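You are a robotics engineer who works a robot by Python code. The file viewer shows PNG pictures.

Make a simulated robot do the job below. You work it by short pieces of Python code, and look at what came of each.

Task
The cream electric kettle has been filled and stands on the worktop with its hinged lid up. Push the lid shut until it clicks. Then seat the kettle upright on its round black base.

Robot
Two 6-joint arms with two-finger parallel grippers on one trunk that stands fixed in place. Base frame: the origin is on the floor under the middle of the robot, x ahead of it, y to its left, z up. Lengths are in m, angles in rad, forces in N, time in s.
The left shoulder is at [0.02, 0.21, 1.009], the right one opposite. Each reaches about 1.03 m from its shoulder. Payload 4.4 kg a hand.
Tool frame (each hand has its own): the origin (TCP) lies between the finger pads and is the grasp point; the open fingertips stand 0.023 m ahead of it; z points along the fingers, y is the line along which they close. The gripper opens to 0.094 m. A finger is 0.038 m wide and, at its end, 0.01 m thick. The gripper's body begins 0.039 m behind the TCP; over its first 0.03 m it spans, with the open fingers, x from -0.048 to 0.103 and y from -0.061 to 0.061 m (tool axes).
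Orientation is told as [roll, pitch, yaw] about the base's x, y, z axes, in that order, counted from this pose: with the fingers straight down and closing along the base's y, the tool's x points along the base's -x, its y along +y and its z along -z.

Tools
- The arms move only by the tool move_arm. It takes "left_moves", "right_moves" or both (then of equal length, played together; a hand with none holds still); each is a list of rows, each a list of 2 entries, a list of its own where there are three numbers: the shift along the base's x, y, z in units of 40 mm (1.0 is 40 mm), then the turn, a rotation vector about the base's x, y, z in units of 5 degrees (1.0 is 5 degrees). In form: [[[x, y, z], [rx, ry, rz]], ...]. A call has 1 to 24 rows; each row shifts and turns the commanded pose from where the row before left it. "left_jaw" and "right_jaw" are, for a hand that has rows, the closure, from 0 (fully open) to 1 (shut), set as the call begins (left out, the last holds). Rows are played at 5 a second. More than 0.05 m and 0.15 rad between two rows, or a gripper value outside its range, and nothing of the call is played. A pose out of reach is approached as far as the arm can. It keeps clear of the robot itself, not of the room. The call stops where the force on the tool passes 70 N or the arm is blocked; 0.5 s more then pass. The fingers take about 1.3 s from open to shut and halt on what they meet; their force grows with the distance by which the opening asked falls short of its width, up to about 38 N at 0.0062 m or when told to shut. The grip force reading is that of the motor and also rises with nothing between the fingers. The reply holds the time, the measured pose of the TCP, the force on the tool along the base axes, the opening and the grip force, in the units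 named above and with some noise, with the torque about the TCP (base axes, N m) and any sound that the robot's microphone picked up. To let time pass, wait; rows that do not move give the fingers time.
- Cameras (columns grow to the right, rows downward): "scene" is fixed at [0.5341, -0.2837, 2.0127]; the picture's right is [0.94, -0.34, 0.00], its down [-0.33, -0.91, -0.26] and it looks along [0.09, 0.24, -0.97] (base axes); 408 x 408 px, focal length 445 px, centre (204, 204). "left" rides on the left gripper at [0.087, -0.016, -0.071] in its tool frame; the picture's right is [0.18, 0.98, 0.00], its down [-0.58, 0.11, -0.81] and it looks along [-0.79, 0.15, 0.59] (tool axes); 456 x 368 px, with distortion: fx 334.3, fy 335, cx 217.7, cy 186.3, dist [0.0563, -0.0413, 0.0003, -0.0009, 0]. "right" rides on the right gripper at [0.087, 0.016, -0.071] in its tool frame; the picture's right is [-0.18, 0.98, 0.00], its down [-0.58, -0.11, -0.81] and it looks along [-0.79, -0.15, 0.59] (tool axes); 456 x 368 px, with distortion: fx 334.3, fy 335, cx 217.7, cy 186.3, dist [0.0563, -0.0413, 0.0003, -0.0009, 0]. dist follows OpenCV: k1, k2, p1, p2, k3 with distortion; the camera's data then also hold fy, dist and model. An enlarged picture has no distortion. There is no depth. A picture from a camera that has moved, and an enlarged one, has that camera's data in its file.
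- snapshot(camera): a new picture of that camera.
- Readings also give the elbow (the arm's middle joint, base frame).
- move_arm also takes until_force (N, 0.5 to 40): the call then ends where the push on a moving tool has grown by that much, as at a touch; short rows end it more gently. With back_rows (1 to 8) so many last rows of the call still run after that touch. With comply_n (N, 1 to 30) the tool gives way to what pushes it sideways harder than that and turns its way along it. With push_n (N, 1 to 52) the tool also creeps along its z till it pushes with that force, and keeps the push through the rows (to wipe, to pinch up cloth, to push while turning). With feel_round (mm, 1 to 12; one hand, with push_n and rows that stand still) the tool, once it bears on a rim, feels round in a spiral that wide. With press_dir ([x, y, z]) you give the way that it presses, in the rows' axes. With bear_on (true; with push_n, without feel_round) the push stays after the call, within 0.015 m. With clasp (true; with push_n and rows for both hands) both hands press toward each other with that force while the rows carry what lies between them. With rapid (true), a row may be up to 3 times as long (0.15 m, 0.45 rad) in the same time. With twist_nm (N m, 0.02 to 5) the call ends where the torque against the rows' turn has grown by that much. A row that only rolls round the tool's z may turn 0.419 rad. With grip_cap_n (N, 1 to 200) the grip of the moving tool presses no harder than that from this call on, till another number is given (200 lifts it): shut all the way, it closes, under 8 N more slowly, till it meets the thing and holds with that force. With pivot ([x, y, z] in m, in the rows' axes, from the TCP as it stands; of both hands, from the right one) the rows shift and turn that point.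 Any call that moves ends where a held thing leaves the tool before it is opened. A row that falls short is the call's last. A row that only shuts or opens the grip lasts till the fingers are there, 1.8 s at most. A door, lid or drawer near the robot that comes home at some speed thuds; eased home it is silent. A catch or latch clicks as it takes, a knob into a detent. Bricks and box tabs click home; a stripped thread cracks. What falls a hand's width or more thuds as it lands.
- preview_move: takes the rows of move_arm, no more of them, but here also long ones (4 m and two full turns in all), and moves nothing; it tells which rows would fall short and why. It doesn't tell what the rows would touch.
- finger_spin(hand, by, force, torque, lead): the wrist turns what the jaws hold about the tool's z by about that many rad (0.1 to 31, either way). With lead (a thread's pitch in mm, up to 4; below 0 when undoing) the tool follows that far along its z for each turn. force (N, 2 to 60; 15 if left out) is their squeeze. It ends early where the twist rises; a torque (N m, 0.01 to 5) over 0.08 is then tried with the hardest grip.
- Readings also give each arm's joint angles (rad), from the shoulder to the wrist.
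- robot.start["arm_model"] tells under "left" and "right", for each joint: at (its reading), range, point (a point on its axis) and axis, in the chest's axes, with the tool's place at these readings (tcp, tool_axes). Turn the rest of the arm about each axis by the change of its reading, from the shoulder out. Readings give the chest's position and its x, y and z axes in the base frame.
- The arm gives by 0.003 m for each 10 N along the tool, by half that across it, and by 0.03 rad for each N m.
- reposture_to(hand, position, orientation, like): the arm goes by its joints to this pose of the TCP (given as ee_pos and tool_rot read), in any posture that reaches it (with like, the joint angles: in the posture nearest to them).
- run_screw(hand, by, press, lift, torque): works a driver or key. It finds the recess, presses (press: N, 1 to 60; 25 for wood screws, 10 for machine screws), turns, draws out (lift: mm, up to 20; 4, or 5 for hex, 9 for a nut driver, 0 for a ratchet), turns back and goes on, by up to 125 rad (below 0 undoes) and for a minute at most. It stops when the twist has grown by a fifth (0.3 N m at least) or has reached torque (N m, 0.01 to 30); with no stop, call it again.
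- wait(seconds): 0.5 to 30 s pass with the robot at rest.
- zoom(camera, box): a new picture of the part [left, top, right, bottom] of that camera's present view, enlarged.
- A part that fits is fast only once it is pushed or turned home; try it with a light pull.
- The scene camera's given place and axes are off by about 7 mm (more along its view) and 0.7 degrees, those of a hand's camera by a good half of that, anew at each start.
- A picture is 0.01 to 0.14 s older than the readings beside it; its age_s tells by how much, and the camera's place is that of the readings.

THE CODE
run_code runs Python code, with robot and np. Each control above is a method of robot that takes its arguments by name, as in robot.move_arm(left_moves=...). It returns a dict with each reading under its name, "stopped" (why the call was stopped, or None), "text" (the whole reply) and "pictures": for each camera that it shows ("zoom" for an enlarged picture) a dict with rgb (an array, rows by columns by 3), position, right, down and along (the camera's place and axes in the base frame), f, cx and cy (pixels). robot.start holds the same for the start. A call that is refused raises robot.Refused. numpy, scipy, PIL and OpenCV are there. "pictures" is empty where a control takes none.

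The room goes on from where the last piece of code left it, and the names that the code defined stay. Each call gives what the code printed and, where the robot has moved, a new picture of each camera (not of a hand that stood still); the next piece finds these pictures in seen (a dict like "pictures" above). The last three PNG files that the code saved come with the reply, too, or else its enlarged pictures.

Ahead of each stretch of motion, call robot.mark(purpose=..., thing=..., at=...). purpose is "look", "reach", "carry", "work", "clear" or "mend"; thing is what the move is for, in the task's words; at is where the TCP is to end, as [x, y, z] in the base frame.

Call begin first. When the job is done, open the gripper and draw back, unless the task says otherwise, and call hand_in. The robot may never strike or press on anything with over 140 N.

Request:
begin()

```text
The code runs in /workdir/runs/start0.
time_s: 0.0
left_ee_pos: [0.5247, 0.0763, 1.3638]
left_tool_rot: [-0.003, 0.0, -0.167]
left_contact_force: [0.0, -0.2, -0.4]
left_moment: [0.0, -0.04, 0.02]
left_width: 0.0941
left_finger_force: 0.0
left_joint angles: [-0.663, 0.386, 0.0, 1.248, -0.274, 1.723, 0.482]
left_elbow: [0.1905, 0.2259, 1.4454]
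right_ee_pos: [0.5138, -0.3154, 1.3642]
right_tool_rot: [0.002, 0.0, -0.168]
right_contact_force: [-0.6, -0.3, 0.4]
right_moment: [-0.01, -0.03, 0.04]
right_width: 0.0941
right_finger_force: 0.0
right_joint angles: [-0.3, 0.194, 0.0, 1.321, -0.337, 1.724, 0.431]
right_elbow: [0.1453, -0.3253, 1.4455]
chest position: [0.0012, 0.001, 1.0088]
chest axes: [[1.0, 0.0, 0.0], [0.0, 1.0, 0.0], [0.0, 0.0, 1.0]]
at 0 s; pictures: scene, right, left
```

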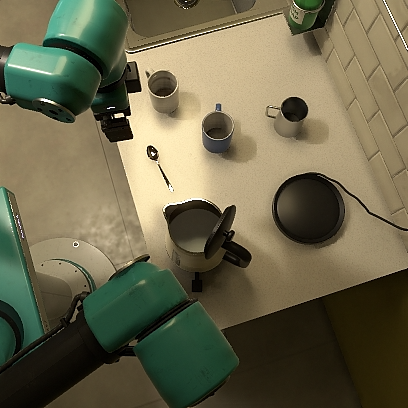

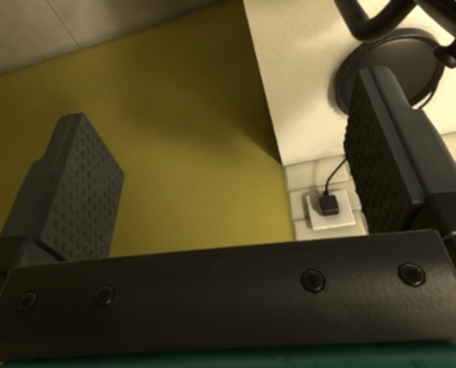

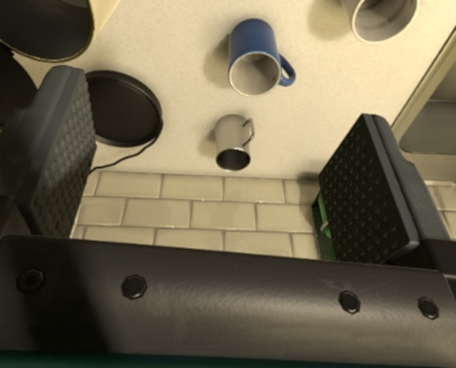

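```python
import json
print(robot.start.keys())
print(robot.start["arm_model"])
for k,v in robot.start["pictures"].items():
    print(k,{a:b for a,b in v.items() if a!='rgb'})
z1=robot.zoom(camera="scene",box=[150,180,270,300])
z2=robot.zoom(camera="scene",box=[255,155,365,265])
z3=robot.zoom(camera="scene",box=[120,40,408,328])
for z in (z1,z2,z3):
    print({a:b for a,b in z['pictures']['zoom'].items() if a!='rgb'}, z['pictures']['zoom']['rgb'].shape)
```

```text
dict_keys(['stopped', 'text', 'time_s', 'left_ee_pos', 'left_tool_rot', 'left_contact_force', 'left_moment', 'left_width', 'left_finger_force', 'left_joint angles', 'left_elbow', 'right_ee_pos', 'right_tool_rot', 'right_contact_force', 'right_moment', 'right_width', 'right_finger_force', 'right_joint angles', 'right_elbow', 'chest position', 'chest axes', 'pictures', 'arm_model'])
{'left': {'at': [-0.6627, 0.38554, 0.0, 1.24721, -0.27471, 1.72177, 0.48223], 'range': [[-2.25147, 2.25147], [-1.46608, 2.05949], [0.0, 0.0], [0.03491, 2.56563], [-2.86234, 2.86234], [-2.00713, 2.00713], [-3.00197, 3.00197]], 'point': [[0.02, 0.1484, -0.1677], [0.02, 0.2096, 0.0], [0.0616, 0.2237, 0.1332], [0.1886, 0.2293, 0.4377], [0.2838, 0.171, 0.4947], [0.5247, 0.0766, 0.5329], [0.5248, 0.0763, 0.4629]], 'axis': [[0.0, 0.3429, 0.9394], [0.6153, 0.7405, -0.2703], [0.0, 0.0, 0.0], [0.6153, 0.7405, -0.2703], [-0.7868, 0.5981, -0.1524], [0.6055, 0.7959, -0.0022], [-0.0003, 0.003, 1.0]], 'slides': [False, False, False, False, False, False, False], 'tcp': [0.5248, 0.076, 0.3559], 'tool_axes': [[-0.9859, 0.1673, -0.0008], [0.1673, 0.9859, -0.0029], [0.0003, -0.003, -1.0]]}, 'right': {'at': [-0.3002, 0.19356, 0.0, 1.32069, -0.3372, 1.72456, 0.43145], 'range': [[-2.25147, 2.25147], [-1.46608, 2.05949], [0.0, 0.0], [0.03491, 2.56563], [-2.86234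, 2.86234], [-2.00713, 2.00713], [-3.00197, 3.00197]], 'point': [[0.02, -0.1484, -0.1677], [0.02, -0.2096, 0.0], [0.0458, -0.2493, 0.132], [0.1444, -0.3281, 0.4368], [0.2552, -0.3122, 0.4934], [0.5139, -0.3154, 0.5322], [0.5139, -0.3154, 0.4622]], 'axis': [[0.0, 0.3429, -0.9394], [-0.2956, 0.8974, 0.3276], [0.0, 0.0, 0.0], [-0.2956, 0.8974, 0.3276], [0.9538, 0.2579, 0.1543], [-0.2612, 0.9653, 0.0008], [0.0009, 0.0011, -1.0]], 'slides': [False, False, False, False, False, False, False], 'tcp': [0.514, -0.3153, 0.3552], 'tool_axes': [[-0.9861, 0.1664, -0.0007], [0.1664, 0.9861, 0.0012], [0.0009, 0.0011, -1.0]]}}
scene {'position': array([ 0.5341, -0.2837,  2.0127]), 'right': array([ 0.9399, -0.3414,  0.    ]), 'down': array([-0.33  , -0.9085, -0.2562]), 'along': array([ 0.0875,  0.2408, -0.9666]), 'f': 445.1, 'cx': 204.0, 'cy': 204.0, 'age_s': 0.106}
right {'position': array([ 0.4303, -0.2844,  1.4349]), 'right': array([3.459e-01, 9.383e-01, 9.000e-04]), 'down': array([ 0.5543, -0.2052,  0.8067]), 'along': array([ 0.7571, -0.2785, -0.591 ]), 'f': 334.3, 'cx': 217.7, 'cy': 186.3, 'fy': 335.0, 'dist': array([ 0.0563, -0.0413,  0.0003, -0.0009,  0.    ]), 'model': 'radial', 'age_s': 0.105}
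left {'position': array([0.4359, 0.0746, 1.4355]), 'right': array([-0.0166,  0.9998, -0.0031]), 'down': array([0.5907, 0.0123, 0.8068]), 'along': array([ 0.8067,  0.0115, -0.5908]), 'f': 334.3, 'cx': 217.7, 'cy': 186.3, 'fy': 335.0, 'dist': array([ 0.0563, -0.0413,  0.0003, -0.0009,  0.    ]), 'model': 'radial', 'age_s': 0.112}
{'position': array([ 0.5341, -0.2837,  2.0127]), 'right': array([ 0.9399, -0.3414,  0.    ]), 'down': array([-0.33  , -0.9085, -0.2562]), 'along': array([ 0.0875,  0.2408, -0.9666]), 'f': 1513.4, 'cx': 183.6, 'cy': 81.6, 'age_s': 0.106} (408, 408, 3)
{'position': array([ 0.5341, -0.2837,  2.0127]), 'right': array([ 0.9399, -0.3414,  0.    ]), 'down': array([-0.33  , -0.9085, -0.2562]), 'along': array([ 0.0875,  0.2408, -0.9666]), 'f': 1651.0, 'cx': -189.2, 'cy': 181.7, 'age_s': 0.106} (408, 408, 3)
{'position': array([ 0.5341, -0.2837,  2.0127]), 'right': array([ 0.9399, -0.3414,  0.    ]), 'down': array([-0.33  , -0.9085, -0.2562]), 'along': array([ 0.0875,  0.2408, -0.9666]), 'f': 630.6, 'cx': 119.0, 'cy': 232.3, 'age_s': 0.106} (408, 408, 3)
at 0 s; pictures: 002_zoom.png, 003_zoom.png, 004_zoom.png
```

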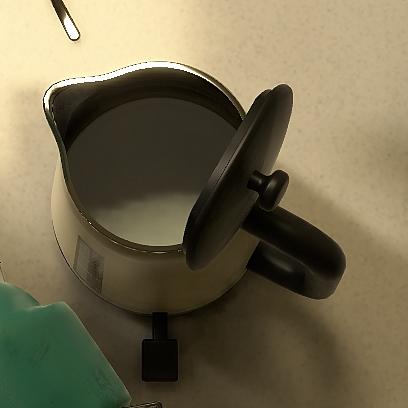

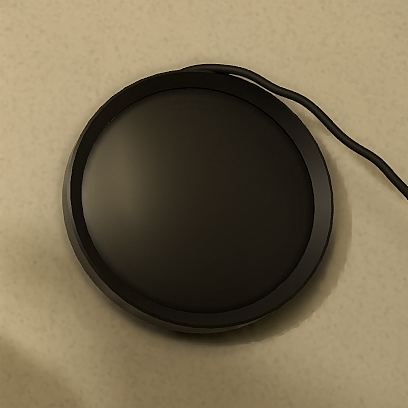

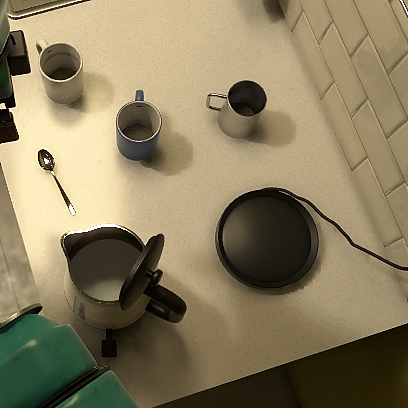

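```python
from PIL import Image, ImageDraw
import cv2
def save(p,name,s=2,gam=0.6):
    a=p['rgb'] if isinstance(p,dict) else p
    a=(255*(a/255.)**gam).astype(np.uint8)
    Image.fromarray(a).resize((a.shape[1]*s,a.shape[0]*s),Image.BICUBIC).save(name)
def Z(cam,box):
    return robot.zoom(camera=cam,box=box)['pictures']['zoom']
zl=Z("left",[0,0,228,184]); zr=Z("right",[300,0,456,126])
zk=z1['pictures']['zoom']; zb=z2['pictures']['zoom']
save(zl,'a.png');save(zr,'b.png');save(zk,'c.png')
for z in (zl,zr): print({a:b for a,b in z.items() if a!='rgb'}, z['rgb'].shape)
```

```text
{'position': array([0.4359, 0.0746, 1.4355]), 'right': array([-0.0166,  0.9998, -0.0031]), 'down': array([0.5907, 0.0123, 0.8068]), 'along': array([ 0.8067,  0.0115, -0.5908]), 'f': 680.0, 'cx': 435.0, 'cy': 375.2, 'age_s': 0.112} (373, 456, 3)
{'position': array([ 0.4303, -0.2844,  1.4349]), 'right': array([3.459e-01, 9.383e-01, 9.000e-04]), 'down': array([ 0.5543, -0.2052,  0.8067]), 'along': array([ 0.7571, -0.2785, -0.591 ]), 'f': 994.6, 'cx': -241.9, 'cy': 547.0, 'age_s': 0.105} (373, 456, 3)
at 0 s; pictures: a.png, b.png, c.png
```

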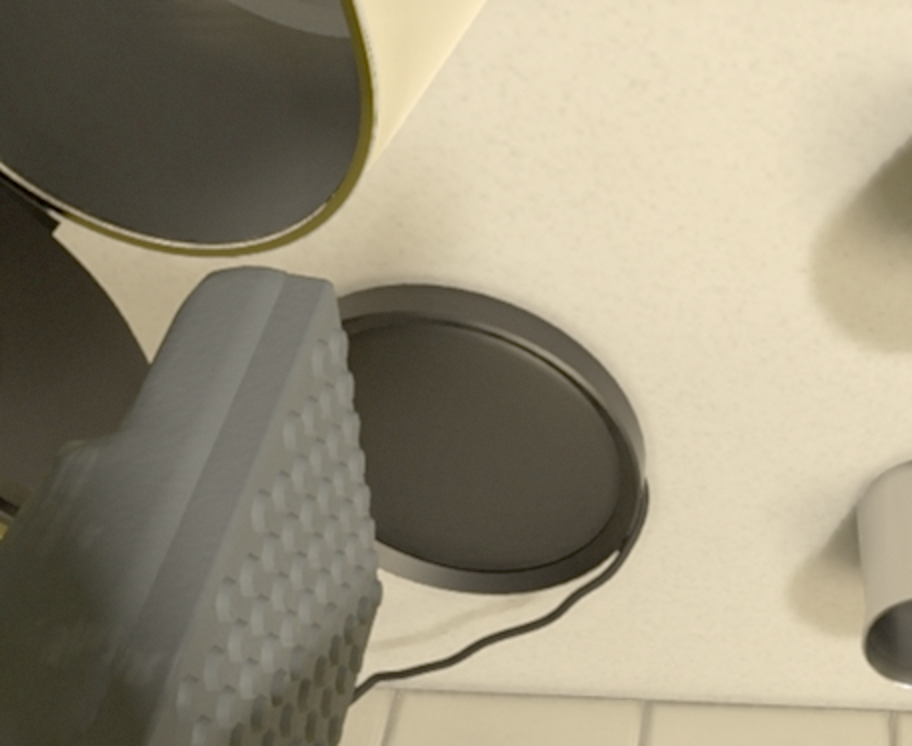

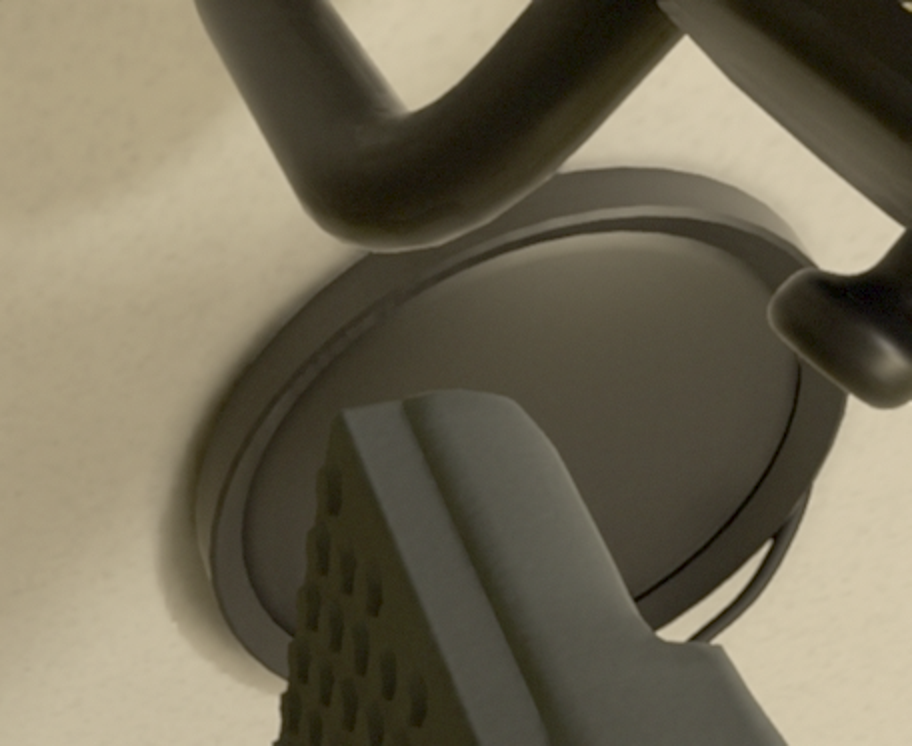

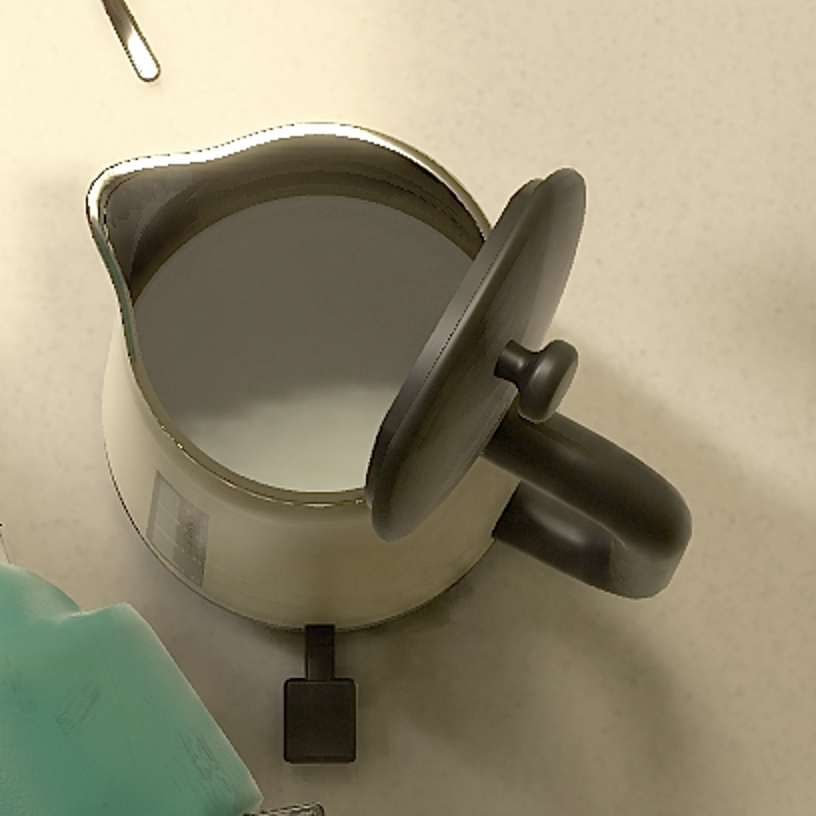

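```python
from scipy.optimize import least_squares
from scipy.spatial.transform import Rotation as Rot
np.set_printoptions(precision=4,suppress=True)
def ray(p,u,v):
    fy=p.get('fy',p['f'])
    if 'dist' in p and p['dist'] is not None:
        K=np.array([[p['f'],0,p['cx']],[0,fy,p['cy']],[0,0,1.]])
        x,y=cv2.undistortPoints(np.array([[[u,v]]],float),K,np.array(p['dist']))[0,0]
    else: x,y=(u-p['cx'])/p['f'],(v-p['cy'])/fy
    d=np.array(p['along'])+x*np.array(p['right'])+y*np.array(p['down'])
    return np.array(p['position']),d/np.linalg.norm(d)
def atz(p,u,v,z):
    o,d=ray(p,u,v); return o+d*(z-o[2])/d[2]
def proj(p,X):
    X=np.atleast_2d(X)-np.array(p['position'])
    c=np.stack([X@np.array(p['right']),X@np.array(p['down']),X@np.array(p['along'])],1)
    x,y=c[:,0]/c[:,2],c[:,1]/c[:,2]
    if 'dist' in p and p['dist'] is not None:
        k1,k2,p1,p2,k3=p['dist']; r2=x*x+y*y; s=1+k1*r2+k2*r2*r2
        x,y=x*s+2*p1*x*y+p2*(r2+2*x*x),y*s+p1*(r2+2*y*y)+2*p2*x*y
    return np.stack([x*p['f']+p['cx'],y*p.get('fy',p['f'])+p['cy']],1)
def tri(obs):
    A=np.zeros((3,3));b=np.zeros(3);rs=[ray(*o) for o in obs]
    for o,d in rs:
        M=np.eye(3)-np.outer(d,d);A+=M;b+=M@o
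    X=np.linalg.solve(A,b)
    return X,[round(float(np.linalg.norm(np.cross(X-o,d))),4) for o,d in rs]
def fitcirc(obs,x0,fixz=None):
    def res(x):
        z=x[2] if fixz is None else fixz
        return [np.linalg.norm(atz(p,u,v,z)[:2]-x[:2])-x[3] for p,u,v in obs]
    r=least_squares(res,x0); return r.x,r.fun
S0=robot.start['pictures']['scene'];L0=robot.start['pictures']['left'];R0=robot.start['pictures']['right']
obsb=[(zb,82,195),(zb,197,88),(zb,314,205),(zb,200,313),(zl,310,240),(zl,255,285.5),(zl,200,274),(zr,400,190),(zr,365,262.5),(zr,320,298.5),(zr,121.5,270)]
print(fitcirc(obsb,[0.85,-0.1,0.9,0.08]))
obsr=[(zk,u/2,v/2) for u,v in [(320,123),(420,153),(490,225),(310,507),(220,482),(160,425),(135,375)]]+[(zl,u/2,v/2) for u,v in [(372,100),(335,210),(210,255),(100,235),(355,10)]]
print(fitcirc(obsr,[0.58,-0.1,1.1,0.06]))
print('knob',tri([(zk,274,190),(zr,427,170)]))
print('blue',tri([(S0,217.5,125.5),(L0,254,74)]))
print('steel',tri([(S0,293.5,109),(L0,233,159)]))
print('handle corner',tri([(zk,325,265),(zr,195,92)]))
for z in (0.85,0.88,0.9,0.92,0.95):
    print(z,atz(S0,222,329,z),atz(S0,407,268,z),atz(R0,244,0,z),atz(R0,282,164,z), atz(L0,200,175,z),atz(S0,340,103,z))
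```

```text
(array([ 0.8784, -0.1238,  0.9307,  0.0798]), array([ 0.0062,  0.0059, -0.0088, -0.0078,  0.0043,  0.0102,  0.0035,
       -0.0109, -0.0055, -0.0027,  0.0057]))
(array([ 0.5865, -0.0997,  1.1226,  0.06  ]), array([-0.0022, -0.0033, -0.003 ,  0.0001,  0.0005, -0.0003, -0.0006,
        0.0019,  0.0036,  0.0021,  0.0005,  0.0007]))
knob (array([ 0.6367, -0.1618,  1.195 ]), [0.0076, 0.0076])
blue (array([0.718 , 0.1288, 1.0375]), [0.001, 0.001])
steel (array([0.9085, 0.1107, 1.027 ]), [0.0013, 0.0013])
handle corner (array([ 0.6596, -0.1987,  1.0975]), [0.0058, 0.0058])
0.85 [ 0.5709 -0.3152  0.85  ] [ 1.0772 -0.3365  0.85  ] [ 0.7017 -0.3368  0.85  ] [ 1.1443 -0.3613  0.85  ] [1.1823 0.035  0.85  ] [1.1095 0.1548 0.85  ]
0.88 [ 0.5699 -0.3144  0.88  ] [ 1.0632 -0.3351  0.88  ] [ 0.6878 -0.3341  0.88  ] [ 1.1077 -0.3573  0.88  ] [1.1441 0.037  0.88  ] [1.0946 0.1435 0.88  ]
0.9 [ 0.5693 -0.3139  0.9   ] [ 1.0539 -0.3342  0.9   ] [ 0.6785 -0.3324  0.9   ] [ 1.0833 -0.3547  0.9   ] [1.1186 0.0383 0.9   ] [1.0847 0.136  0.9   ]
0.92 [ 0.5686 -0.3133  0.92  ] [ 1.0445 -0.3333  0.92  ] [ 0.6692 -0.3306  0.92  ] [ 1.0589 -0.3521  0.92  ] [1.0931 0.0397 0.92  ] [1.0748 0.1284 0.92  ]
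0.95 [ 0.5677 -0.3125  0.95  ] [ 1.0305 -0.3319  0.95  ] [ 0.6553 -0.3279  0.95  ] [ 1.0222 -0.3481  0.95  ] [1.0548 0.0417 0.95  ] [1.06   0.1171 0.95  ]
at 0 s; pictures: none, as the robot has not moved
```

```python
AM=robot.start['arm_model']; CH=np.array(robot.start['chest position'])
def fk(hand,q,pts=False):
    m=AM[hand]; R=np.eye(3); t=np.zeros(3); P=[]
    for i in range(7):
        a=np.array(m['axis'][i]); p=np.array(m['point'][i])
        P.append(R@p+t+CH)
        if np.linalg.norm(a)<.5: continue
        Ri=Rot.from_rotvec(a/np.linalg.norm(a)*(q[i]-m['at'][i])).as_matrix()
        t=t+R@(p-Ri@p); R=R@Ri
    pos=R@np.array(m['tcp'])+t+CH; M=R@np.array(m['tool_axes']).T
    return (pos,M,np.array(P)) if pts else (pos,M)
R00=np.diag([-1.,1,-1])
def rpy2R(r): return Rot.from_euler('xyz',r).as_matrix()@R00
def R2rpy(R): return Rot.from_matrix(R@R00.T).as_euler('xyz')
print(rpy2R(robot.start['right_tool_rot']), fk('right',robot.start['right_joint angles']))
idx=[0,1,3,4,5,6]
def ik(hand,pos,R,q0):
    rg=np.array(AM[hand]['range'])[idx]
    def full(x):
        q=np.zeros(7);q[idx]=x;return q
    def res(x):
        p,M=fk(hand,full(x)); return np.r_[p-pos,0.3*Rot.from_matrix(M@R.T).as_rotvec()]
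    r=least_squares(res,np.clip(np.array(q0)[idx],rg[:,0]+1e-3,rg[:,1]-1e-3),bounds=(rg[:,0],rg[:,1]))
    return full(r.x),np.linalg.norm(r.fun)
def allik(hand,pos,R,n=40):
    rg=np.array(AM[hand]['range']); out=[]; rs=np.random.RandomState(0)
    for i in range(n):
        q,e=ik(hand,pos,R,rs.uniform(rg[:,0],rg[:,1]))
        if e<1e-3 and not any(np.abs(q-o).max()<.05 for o in out): out.append(q)
    return out
def side(az,pitch=0,up=True):
    a=np.radians(az);p=np.radians(pitch)
    z=np.array([np.cos(a)*np.cos(p),np.sin(a)*np.cos(p),-np.sin(p)])
    x=np.array([np.cos(a)*np.sin(p),np.sin(a)*np.sin(p),np.cos(p)])*(1 if up else -1)
    return np.stack([x,np.cross(z,x),z],1)
for name,pos,R in [('grasp',[0.66,-0.2,1.05],side(38)),('grasp20',[0.66,-0.2,1.05],side(38,20)),('pre',[0.56,-0.28,1.2],side(38,10)),('place',[0.95,-0.22,1.08],side(38)),('place0',[0.88,-0.25,1.08],side(0))]:
    print(name)
    for q in allik('right',np.array(pos),R):
        P=fk('right',q,True)[2]; print('  ',q,'elbow',P[3],'wrist',P[5])
```

```text
[[-0.9859  0.1672  0.0003]
 [ 0.1672  0.9859  0.002 ]
 [ 0.      0.002  -1.    ]] (array([ 0.5154, -0.3142,  1.3637]), array([[-0.9862,  0.1659,  0.0006],
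       [ 0.1659,  0.9862,  0.0012],
       [-0.0004,  0.0013, -1.    ]]))
grasp
   [0.2206 0.5666 0.     1.8826 2.0247 0.9612 0.3472] elbow [ 0.2999 -0.3951  1.3373] wrist [ 0.5206 -0.309   1.05  ]
grasp20
   [0.122  0.4814 0.     1.8159 1.697  0.5437 0.7294] elbow [ 0.2722 -0.3732  1.3697] wrist [ 0.529  -0.3025  1.1105]
   [ 0.0147  0.4544  0.      2.1652 -0.8622 -0.6151 -3.002 ] elbow [ 0.2633 -0.3499  1.3853] wrist [ 0.5293 -0.3028  1.111 ]
pre
   [0.2134 0.1113 0.     1.9181 1.5032 0.7266 1.0043] elbow [ 0.1118 -0.3849  1.4343] wrist [ 0.4227 -0.3874  1.2307]
   [ 0.1645  0.0778  0.      2.2995 -1.2131 -0.738  -2.6643] elbow [ 0.0974 -0.3793  1.4394] wrist [ 0.4226 -0.3873  1.2308]
place
   [0.0968 1.0759 0.     0.6288 1.4005 0.7227 1.3292] elbow [ 0.4502 -0.3116  1.1692] wrist [ 0.8106 -0.3291  1.08  ]
   [ 0.0851  1.0252  0.      1.0909 -1.2676 -0.7396 -2.4341] elbow [ 0.4407 -0.3135  1.1915] wrist [ 0.8105 -0.3289  1.08  ]
place0
   [-0.0817  0.8204  0.      1.4291  0.1297 -0.6828  2.6906] elbow [ 0.3899 -0.2793  1.2905] wrist [ 0.703  -0.25    1.0801]
at 0 s; pictures: none, as the robot has not moved
```

```python
from scipy.spatial.transform import Slerp
last=robot.start
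def pose(hand,r=None):
    r=r or last
    return np.array(r[hand+'_ee_pos']),rpy2R(r[hand+'_tool_rot'])
def torows(p0,R0,poses):
    rows=[]
    for p,R in poses:
        rows.append([list(map(float,(p-p0)/0.04)),list(map(float,np.degrees(Rot.from_matrix(R@R0.T).as_rotvec())/5))]); p0,R0=p,R
    return rows
def ease(n,a=0.25):
    t=(np.arange(n)+.5)/n; v=np.minimum(1,np.minimum(t,1-t)/a); return np.cumsum(v)/v.sum()
def line(p0,R0,p1,R1,n,a=0.25):
    s=ease(n,a) if a else np.arange(1,n+1)/n
    sl=Slerp([0,1],Rot.from_matrix([R0,R1]))
    return [(p0+(np.array(p1)-p0)*k,sl(min(k,1)).as_matrix()) for k in s]
def check(hand,poses,q=None,step=2):
    q=np.array(last[hand+'_joint angles']) if q is None else q
    for i,(p,R) in enumerate(poses):
        q,e=ik(hand,p,R,q)
        if i%step==0 or i==len(poses)-1:
            P=fk(hand,q,True)[2]; print(i,p,q.round(2),round(e,4),'elb',P[3].round(2),'wr',P[5].round(2))
    return q
def show(r,hands=('left','right')):
    print('t',r['time_s'],'stopped',r['stopped'])
    for h in hands: print(h,*[(k,r[h+'_'+k]) for k in ('ee_pos','tool_rot','contact_force','moment','width','finger_force')])
p0,Rr0=pose('right')
path=line(p0,Rr0,[0.545,-0.295,1.27],side(38),24,0.15)
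check('right',path)
rows=torows(p0,Rr0,path)
print(max(np.linalg.norm(r[1]) for r in rows)*np.radians(5))
print(robot.preview_move(right_moves=rows)['text'])
```

```text
0 [ 0.514  -0.3153  1.3636] [-0.29  0.19  0.    1.32 -0.32  1.73  0.44] 0.0 elb [ 0.14 -0.33  1.45] wr [ 0.51 -0.32  1.54]
2 [ 0.5157 -0.3142  1.3584] [-0.26  0.2   0.    1.29 -0.22  1.73  0.51] 0.0 elb [ 0.15 -0.33  1.44] wr [ 0.52 -0.33  1.53]
4 [ 0.5187 -0.3122  1.3494] [-0.2   0.2   0.    1.26 -0.05  1.72  0.64] 0.0 elb [ 0.15 -0.34  1.44] wr [ 0.52 -0.36  1.52]
6 [ 0.5218 -0.3102  1.3401] [-0.13  0.2   0.    1.26  0.13  1.67  0.76] 0.0 elb [ 0.15 -0.35  1.44] wr [ 0.52 -0.39  1.5 ]
8 [ 0.5248 -0.3082  1.3309] [-0.06  0.18  0.    1.3   0.3   1.59  0.87] 0.0 elb [ 0.15 -0.36  1.44] wr [ 0.52 -0.42  1.47]
10 [ 0.5279 -0.3062  1.3217] [0.   0.16 0.   1.36 0.47 1.5  0.97] 0.0 elb [ 0.14 -0.36  1.44] wr [ 0.51 -0.44  1.44]
12 [ 0.5309 -0.3042  1.3125] [0.06 0.14 0.   1.43 0.64 1.38 1.03] 0.0 elb [ 0.12 -0.37  1.44] wr [ 0.49 -0.45  1.41]
14 [ 0.534  -0.3022  1.3033] [0.12 0.11 0.   1.52 0.81 1.26 1.08] 0.0 elb [ 0.11 -0.38  1.44] wr [ 0.47 -0.45  1.38]
16 [ 0.537  -0.3002  1.2941] [0.16 0.08 0.   1.62 0.99 1.14 1.1 ] 0.0 elb [ 0.1  -0.38  1.44] wr [ 0.45 -0.45  1.34]
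18 [ 0.5401 -0.2982  1.2848] [0.2  0.06 0.   1.72 1.2  1.02 1.1 ] 0.0 elb [ 0.09 -0.38  1.44] wr [ 0.43 -0.44  1.31]
20 [ 0.5431 -0.2962  1.2758] [0.23 0.04 0.   1.82 1.42 0.91 1.06] 0.0 elb [ 0.08 -0.38  1.44] wr [ 0.42 -0.42  1.28]
22 [ 0.5448 -0.2951  1.2706] [0.24 0.04 0.   1.88 1.57 0.86 1.02] 0.0 elb [ 0.08 -0.38  1.44] wr [ 0.41 -0.41  1.27]
23 [ 0.545 -0.295  1.27 ] [0.24 0.03 0.   1.88 1.59 0.85 1.01] 0.0 elb [ 0.08 -0.38  1.44] wr [ 0.41 -0.4   1.27]
0.1252759770865359
every row is in reach
at 0 s; pictures: scene
```

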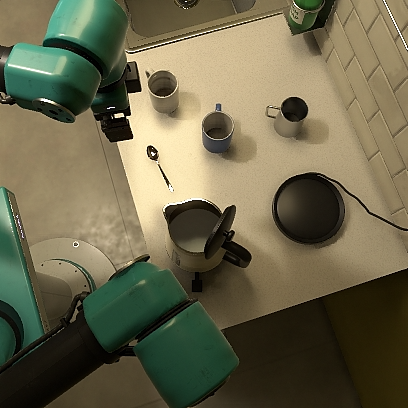

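```python
zr_full0=Z("right",[0,0,456,368]); zl_full0=Z("left",[0,0,456,368])
zr_plug=Z("right",[250,130,380,235])
robot.mark(purpose="reach",thing="kettle handle",at=[0.545,-0.295,1.27])
last=robot.move_arm(right_moves=rows); show(last)
print(last['right_joint angles'])
R1=robot.snapshot(camera='right')['pictures']['right']; save(R1,'a.png',2,0.7)
```

```text
t 5.2 stopped None
left ('ee_pos', [0.5247, 0.0763, 1.3638]) ('tool_rot', [-0.003, 0.0, -0.167]) ('contact_force', [-1.4, 0.0, 0.6]) ('moment', [0.01, 0.01, 0.02]) ('width', 0.0941) ('finger_force', 0.0)
right ('ee_pos', [0.5438, -0.2948, 1.27]) ('tool_rot', [0.564, 1.57, -1.912]) ('contact_force', [0.9, 0.4, -0.3]) ('moment', [0.01, 0.0, 0.01]) ('width', 0.0941) ('finger_force', 0.1)
[0.239, 0.037, 0.0, 1.88, 1.585, 0.846, 1.018]
at 5 s; pictures: scene, right, a.png
```

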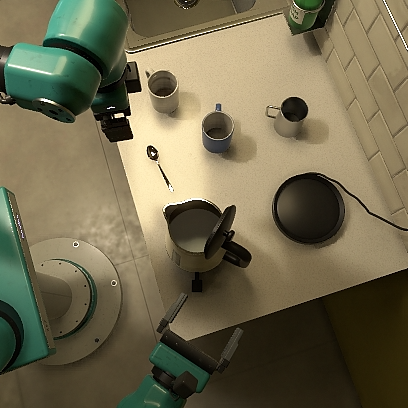

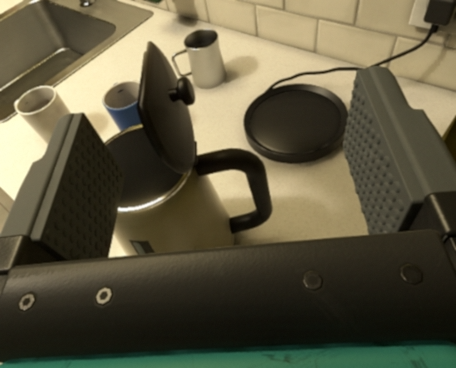

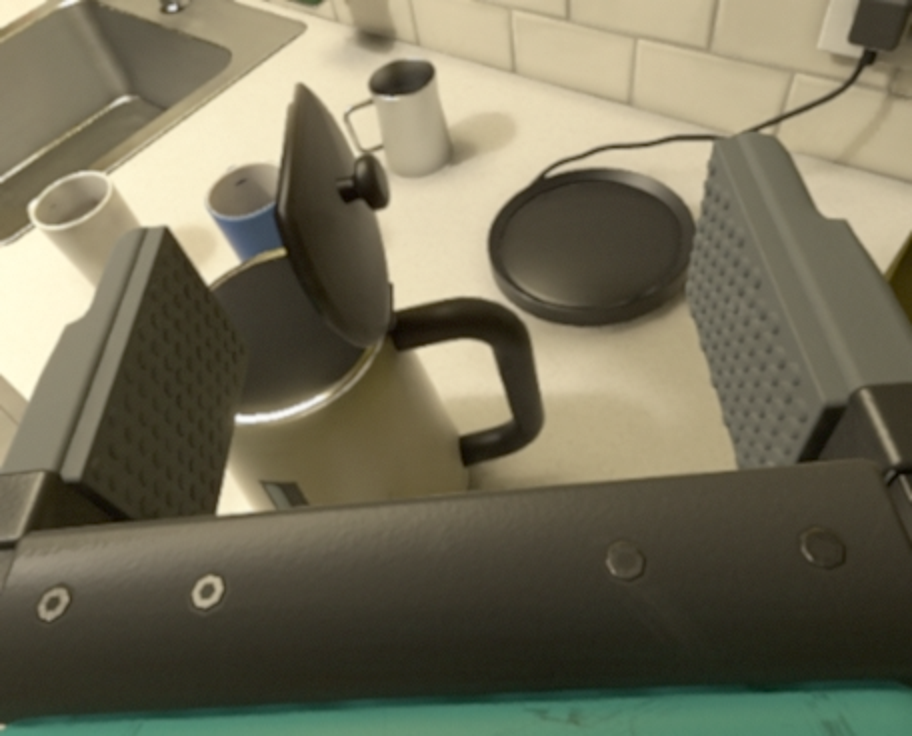

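```python
r1k=Z("right",[90,30,320,250]); r1b=Z("right",[235,60,365,170]); s1g=Z("scene",[140,280,260,400])
save(r1k,'a.png',2,0.6);save(r1b,'b.png',2,0.6);save(s1g,'c.png',2,0.6)
for z in (r1k,r1b,s1g): print({a:b for a,b in z.items() if a!='rgb'}, z['rgb'].shape)
P1r=pose('right'); print(P1r)
```

```text
{'position': array([ 0.4989, -0.3519,  1.3578]), 'right': array([ 0.6065, -0.7738, -0.1829]), 'down': array([-0.7023, -0.4134, -0.5795]), 'along': array([ 0.3727,  0.4799, -0.7942]), 'f': 571.8, 'cx': 249.1, 'cy': 264.0, 'age_s': 0.108} (373, 456, 3)
{'position': array([ 0.4989, -0.3519,  1.3578]), 'right': array([ 0.6065, -0.7738, -0.1829]), 'down': array([-0.7023, -0.4134, -0.5795]), 'along': array([ 0.3727,  0.4799, -0.7942]), 'f': 1142.2, 'cx': -51.2, 'cy': 427.6, 'age_s': 0.108} (373, 456, 3)
{'position': array([ 0.5341, -0.2837,  2.0127]), 'right': array([ 0.9399, -0.3414,  0.    ]), 'down': array([-0.33  , -0.9085, -0.2562]), 'along': array([ 0.0875,  0.2408, -0.9666]), 'f': 1513.4, 'cx': 217.6, 'cy': -258.4, 'age_s': 0.109} (408, 408, 3)
(array([ 0.5438, -0.2948,  1.27  ]), array([[ 0.0003,  0.6175,  0.7866],
       [ 0.0008, -0.7866,  0.6175],
       [ 1.    ,  0.0004, -0.0007]]))
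at 5 s; pictures: a.png, b.png, c.png
```

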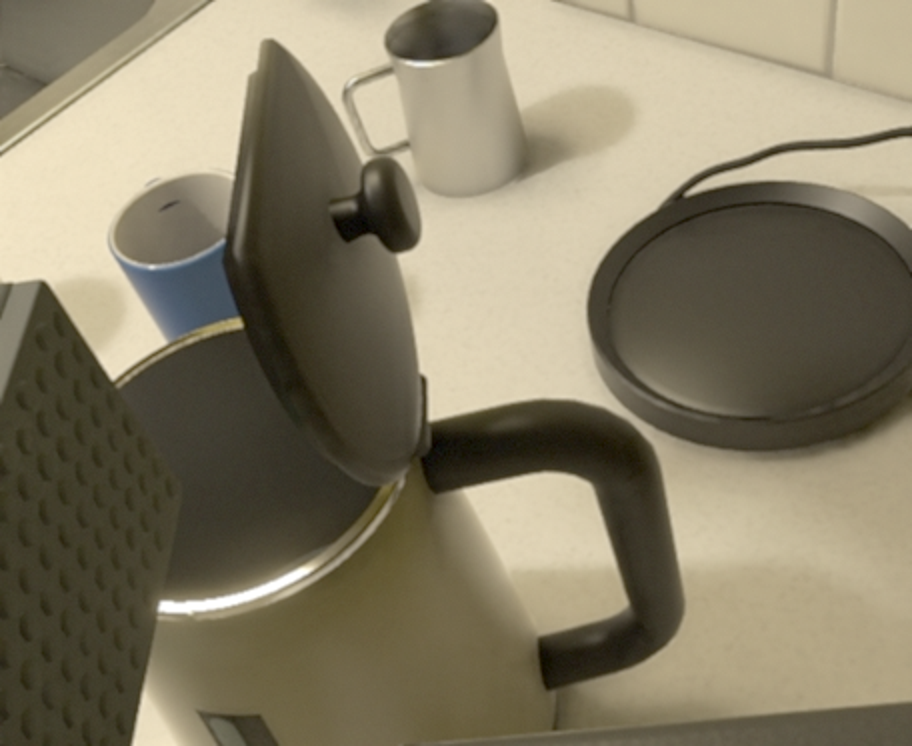

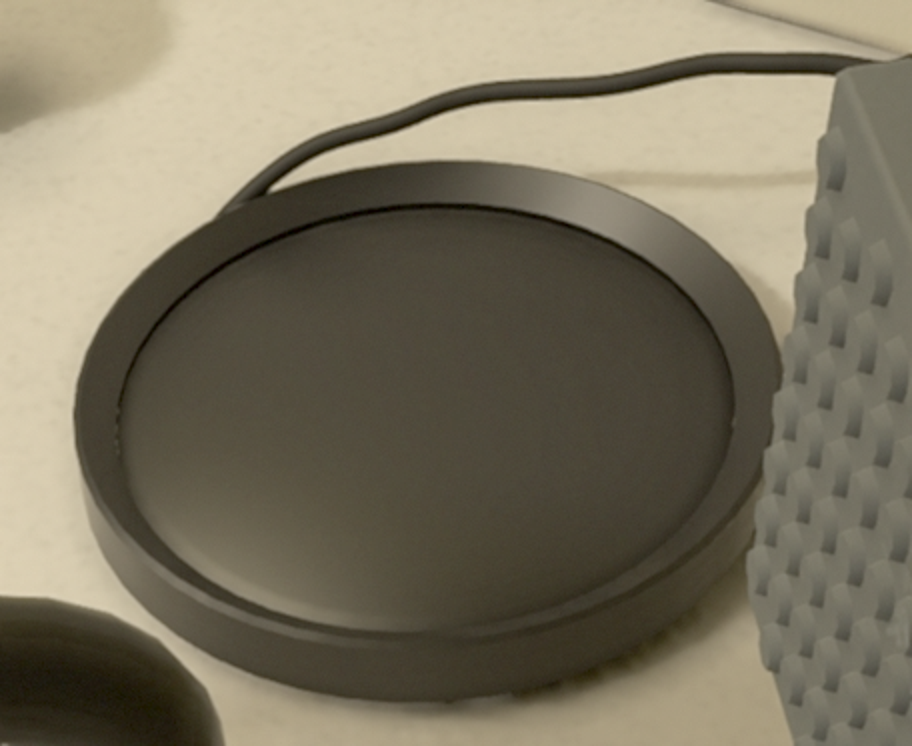

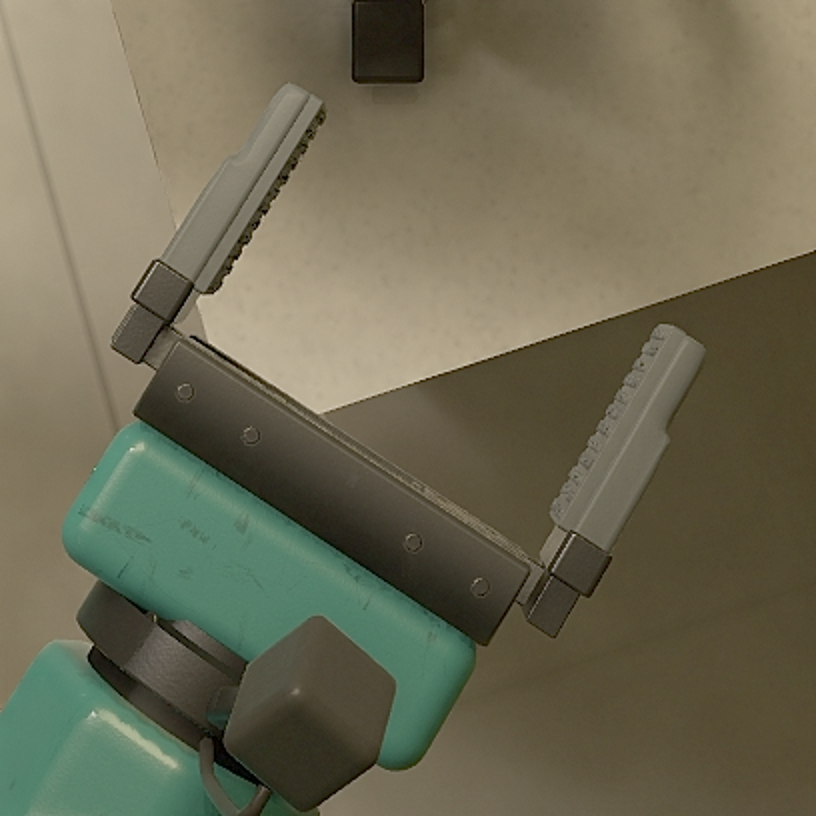

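```python
sm=Z("scene",[135,30,315,210])
save(zb,'a.png',2,0.5); save(sm,'b.png',2,0.8)
lm=Z("left",[200,0,440,190]); save(lm,'c.png',2,0.9)
```

```text
at 5 s; pictures: a.png, b.png, c.png
```

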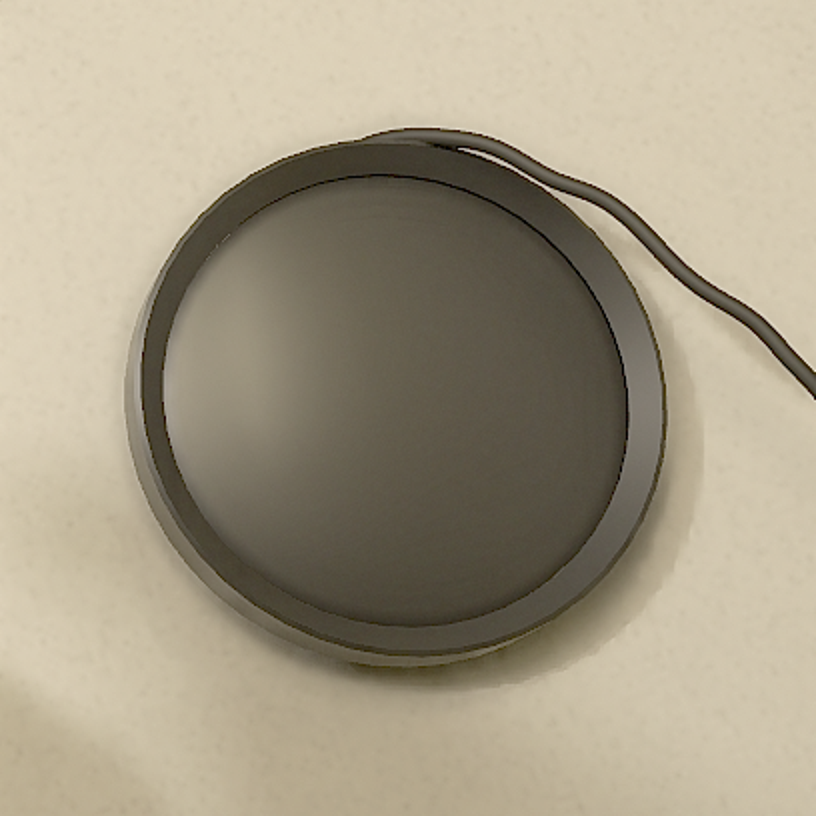

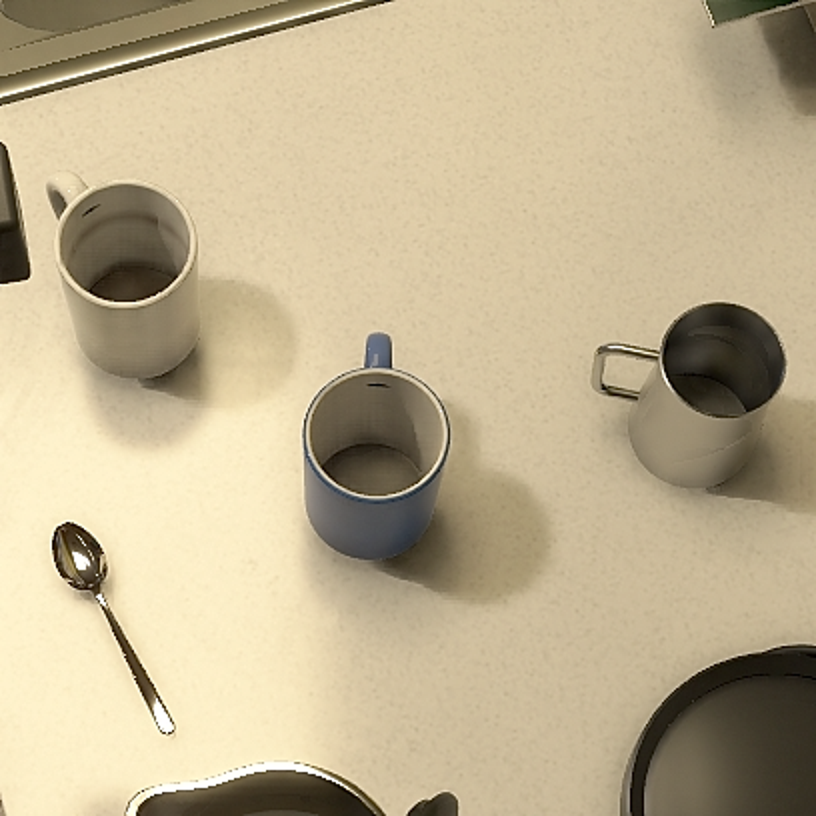

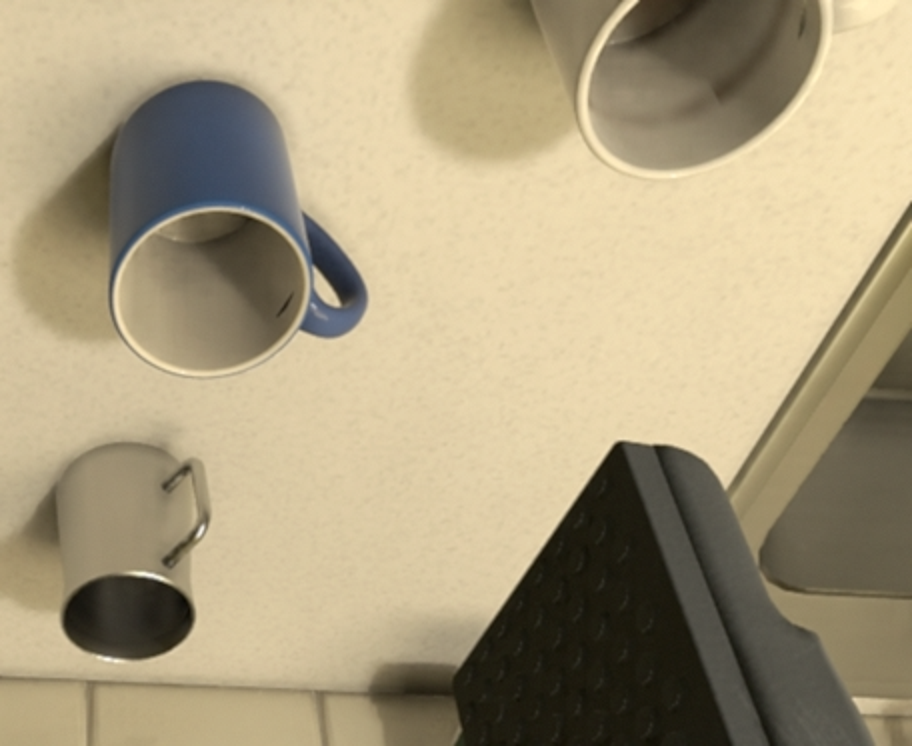

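```python
r1m=Z("right",[0,0,240,190]); save(r1m,'a.png',2,0.9)
s1l=Z("scene",[75,55,165,145]); save(s1l,'b.png',2,0.5)
r1h=Z("right",[175,135,295,240]); save(r1h,'c.png',2,0.5)
```

```text
at 5 s; pictures: a.png, b.png, c.png
```

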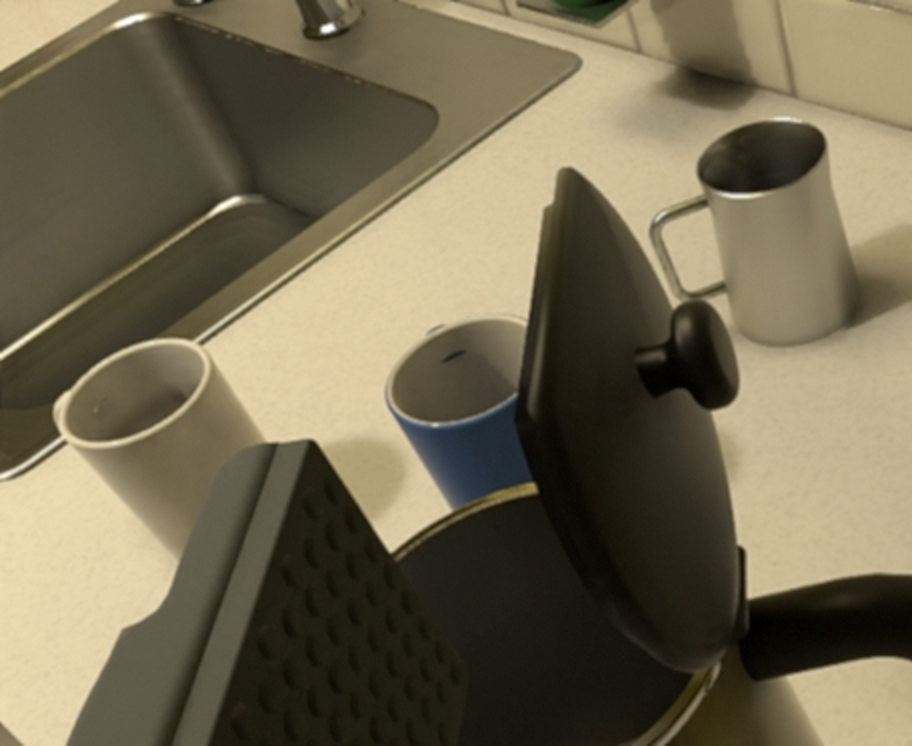

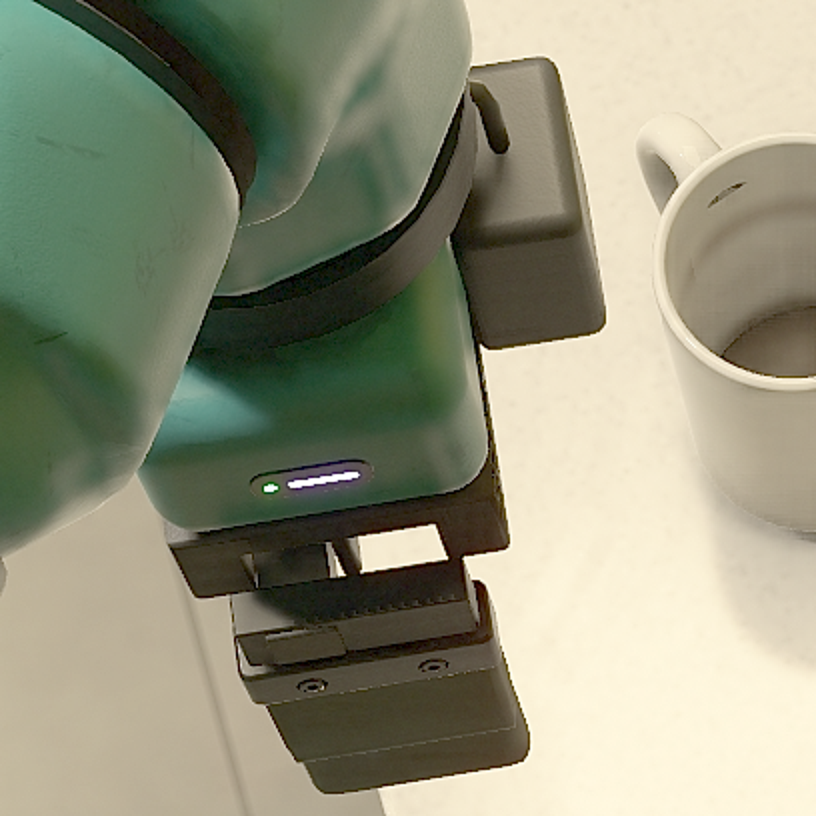

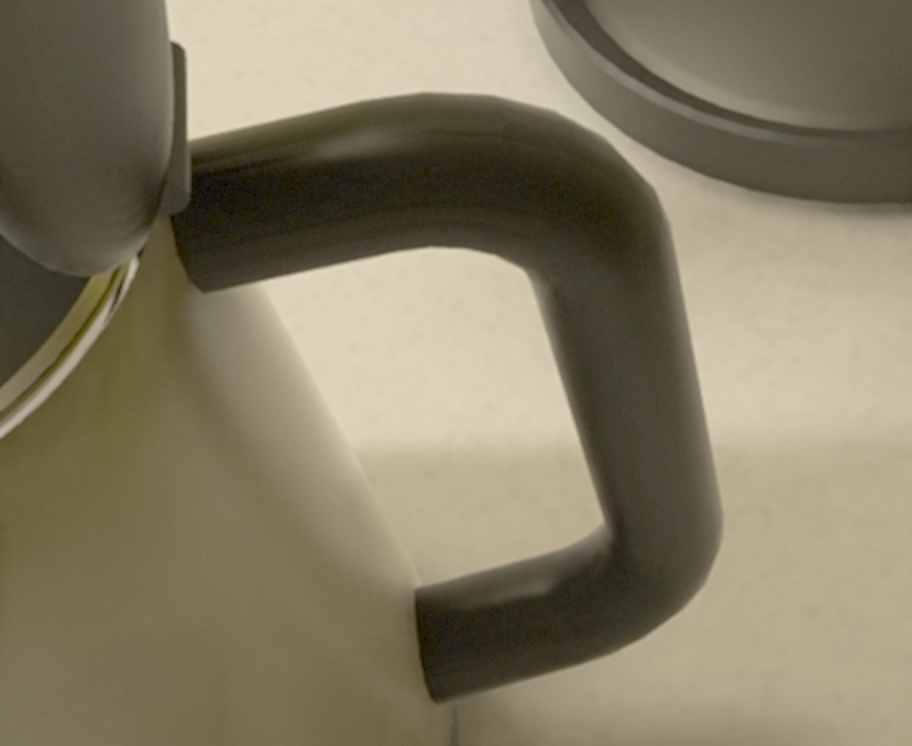

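```python
for p in (S0,zk,zb,s1g,sm,s1l): p['cam']='scene'
for p in (L0,zl,lm,zl_full0): p['cam']='left'
for p in (R0,zr,R1,r1k,r1b,r1m,r1h,zr_full0,zr_plug): p['cam']='right'
E={c:np.zeros(6) for c in ('scene','left','right')}
def cor(p,EE=None):
    e=(EE or E)[p['cam']]; M=np.stack([p['right'],p['down'],p['along']],1)
    q=dict(p); q['position']=np.array(p['position'])+M@e[:3]; M=M@Rot.from_rotvec(e[3:]).as_matrix()
    q['right'],q['down'],q['along']=M.T; return q
def H(p,l,s=2): return [(p,u/s,v/s) for u,v in l]
PTS={'bm':H(sm,[(378,384)])+H(lm,[(285,305)])+H(r1m,[(454,356)]),
 'wm':H(sm,[(92,210)])+H(lm,[(802,22)]),
 'knob':H(zk,[(549,380)])+H(r1k,[(391,204)])}
CIR={'bfloor':H(zb,[(385,175),(280,199),(163,390),(500,206),(590,292),(628,415),(405,626),(560,570),(230,553)])+H(r1b,[(430,206),(300,228),(200,283),(135,362),(118,420),(560,221),(660,272),(720,345),(735,410)])+H(zl,[(620,480),(510,571),(400,548)])+H(zr,[(800,380),(730,525),(640,597),(243,540)]),
 'brim':H(zb,[(300,156),(200,217),(142,380),(665,420),(610,252),(410,655),(600,572),(215,567)])+H(r1b,[(440,161),(300,182),(150,265),(90,345),(600,185),(700,238),(770,340)])+H(zl,[(500,592),(400,575)])+H(zr,[(212,570),(640,206),(700,603)]),
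 'blue':H(sm,[(378,370),(307,435),(447,435),(376,498)])+H(lm,[(210,210),(114,295),(307,280),(200,374)])+H(r1m,[(390,392),(435,424),(490,318)]),
 'white':H(sm,[(128,184),(58,245),(194,243),(125,305)])+H(lm,[(582,105),(660,174),(827,25)])+H(r1m,[(165,342),(208,368),(100,445),(64,420)]),
 'krim':H(zk,[(320,126),(420,155),(480,213),(310,504),(220,480),(162,424)])+H(zl,[(368,100),(333,207),(210,251),(100,232),(352,10)])+H(r1k,[(200,610),(300,578),(370,522),(200,333),(130,374)])}
P0l=pose('left',robot.start);P0r=pose('right',robot.start)
TOOL=[('tip',-1,P1r,H(r1m,[(313,441)])+H(s1g,[(322,101)])),('tip',1,P1r,H(s1g,[(657,326)])),('tip',1,P0r,H(zr,[(343,411)])),
 ('tip',1,P0l,H(lm,[(620,442)])),('tip',-1,P0l,H(zl,[(331,281)])),
 ('s2',-1,P1r,H(s1g,[(185,391)])+H(R1,[(53,603)])),('s1',-1,P1r,H(s1g,[(250,435)])+H(R1,[(207,592)])),('s1',1,P1r,H(s1g,[(413,542)])+H(R1,[(624,560)])),('s2',1,P1r,H(s1g,[(479,586)])+H(R1,[(822,547)])),
 ('s2',-1,P0l,H(L0,[(31,279)],1)),('s1',-1,P0l,H(L0,[(134,287)],1)),('s1',1,P0l,H(L0,[(349,301)],1)),('s2',1,P0l,H(L0,[(428,308)],1))]
V={'bfloor':[.878,-.124,.94,.08],'brim':[.878,-.124,.95,.09],'blue':[.718,.129,1.03,.04],'white':[.63,.25,1.03,.04],'krim':[.586,-.1,1.12,.06],'tip':[.017,.048,.023],'s1':[.028,.024,-.048],'s2':[.028,.043,-.048]}
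def BA():
    global E
    for k,o in PTS.items():
        if k not in V: V[k]=tri(o)[0]
    for c in E: V[c]=E[c]
    keys=list(V); sz=np.cumsum([0]+[len(V[k]) for k in keys])
    def un(x): return {k:x[sz[i]:sz[i+1]] for i,k in enumerate(keys)}
    def sig(p): return 0.0008 if p['cam']=='scene' else 0.0018
    def res(x,lab=False):
        v=un(x); out=[];L=[]; cache={}
        def C(p):
            if id(p) not in cache: cache[id(p)]=cor(p,v)
            return cache[id(p)]
        for k,o in PTS.items():
            for p,a,b in o: out+=list((proj(C(p),v[k])[0]-[a,b])/p['f']/sig(p)/1.3);L+=[k]*2
        for k,o in CIR.items():
            for p,a,b in o:
                X=atz(C(p),a,b,v[k][2]); out.append((np.linalg.norm(X[:2]-v[k][:2])-v[k][3])/np.linalg.norm(X-p['position'])/sig(p)/1.6);L+=[k]
        for k,s,(tp,tR),o in TOOL:
            X=tp+tR@(v[k]*[1,s,1])
            for p,a,b in o: out+=list((proj(C(p),X)[0]-[a,b])/p['f']/sig(p)/(1.5 if p['cam']=='scene' else 3));L+=[k]*2
        out+=list(v['scene']/[.005,.005,.009,.009,.009,.009])+list(v['left']/[.003,.003,.004,.005,.005,.005])+list(v['right']/[.003,.003,.004,.005,.005,.005]);L+=['prior']*18
        out+=list((v['tip']-[.018,.048,.023])/[.0015,.001,.001]);L+=['tp']*3
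        return (np.array(out),np.array(L)) if lab else np.array(out)
    r=least_squares(res,np.concatenate([np.array(V[k],float) for k in keys]),x_scale=0.01,loss='soft_l1')
    v=un(r.x); V.update(v); E={c:v[c] for c in E}
    o,L=res(r.x,True)
    for k in keys: print(k,v[k],'rms',np.sqrt(np.mean(o[L==k]**2)).round(2) if (L==k).any() else '')
BA()
```

```text
bfloor [ 0.8895 -0.1242  0.9257  0.0792] rms 0.26
brim [ 0.8898 -0.1241  0.9329  0.0893] rms 0.43
blue [0.7385 0.1312 1.0063 0.0374] rms 0.26
white [0.6471 0.2843 1.0069 0.0374] rms 0.16
krim [ 0.5978 -0.1063  1.1054  0.0586] rms 0.43
tip [0.0176 0.0478 0.0228] rms 1.1
s1 [ 0.0252  0.0217 -0.048 ] rms 0.16
s2 [ 0.0253  0.0395 -0.048 ] rms 0.3
bm [0.7519 0.164  0.9926] rms 0.21
wm [0.6373 0.3176 0.9941] rms 0.17
knob [ 0.6454 -0.1616  1.1853] rms 0.19
scene [ 0.0015  0.0013  0.0005 -0.0038  0.0133 -0.0025] rms 
left [-0.0006 -0.0023 -0.0005  0.001  -0.002  -0.0039] rms 
right [-0.0031 -0.001  -0.0032 -0.0019  0.009   0.0053] rms
at 5 s; pictures: none, as the robot has not moved
```

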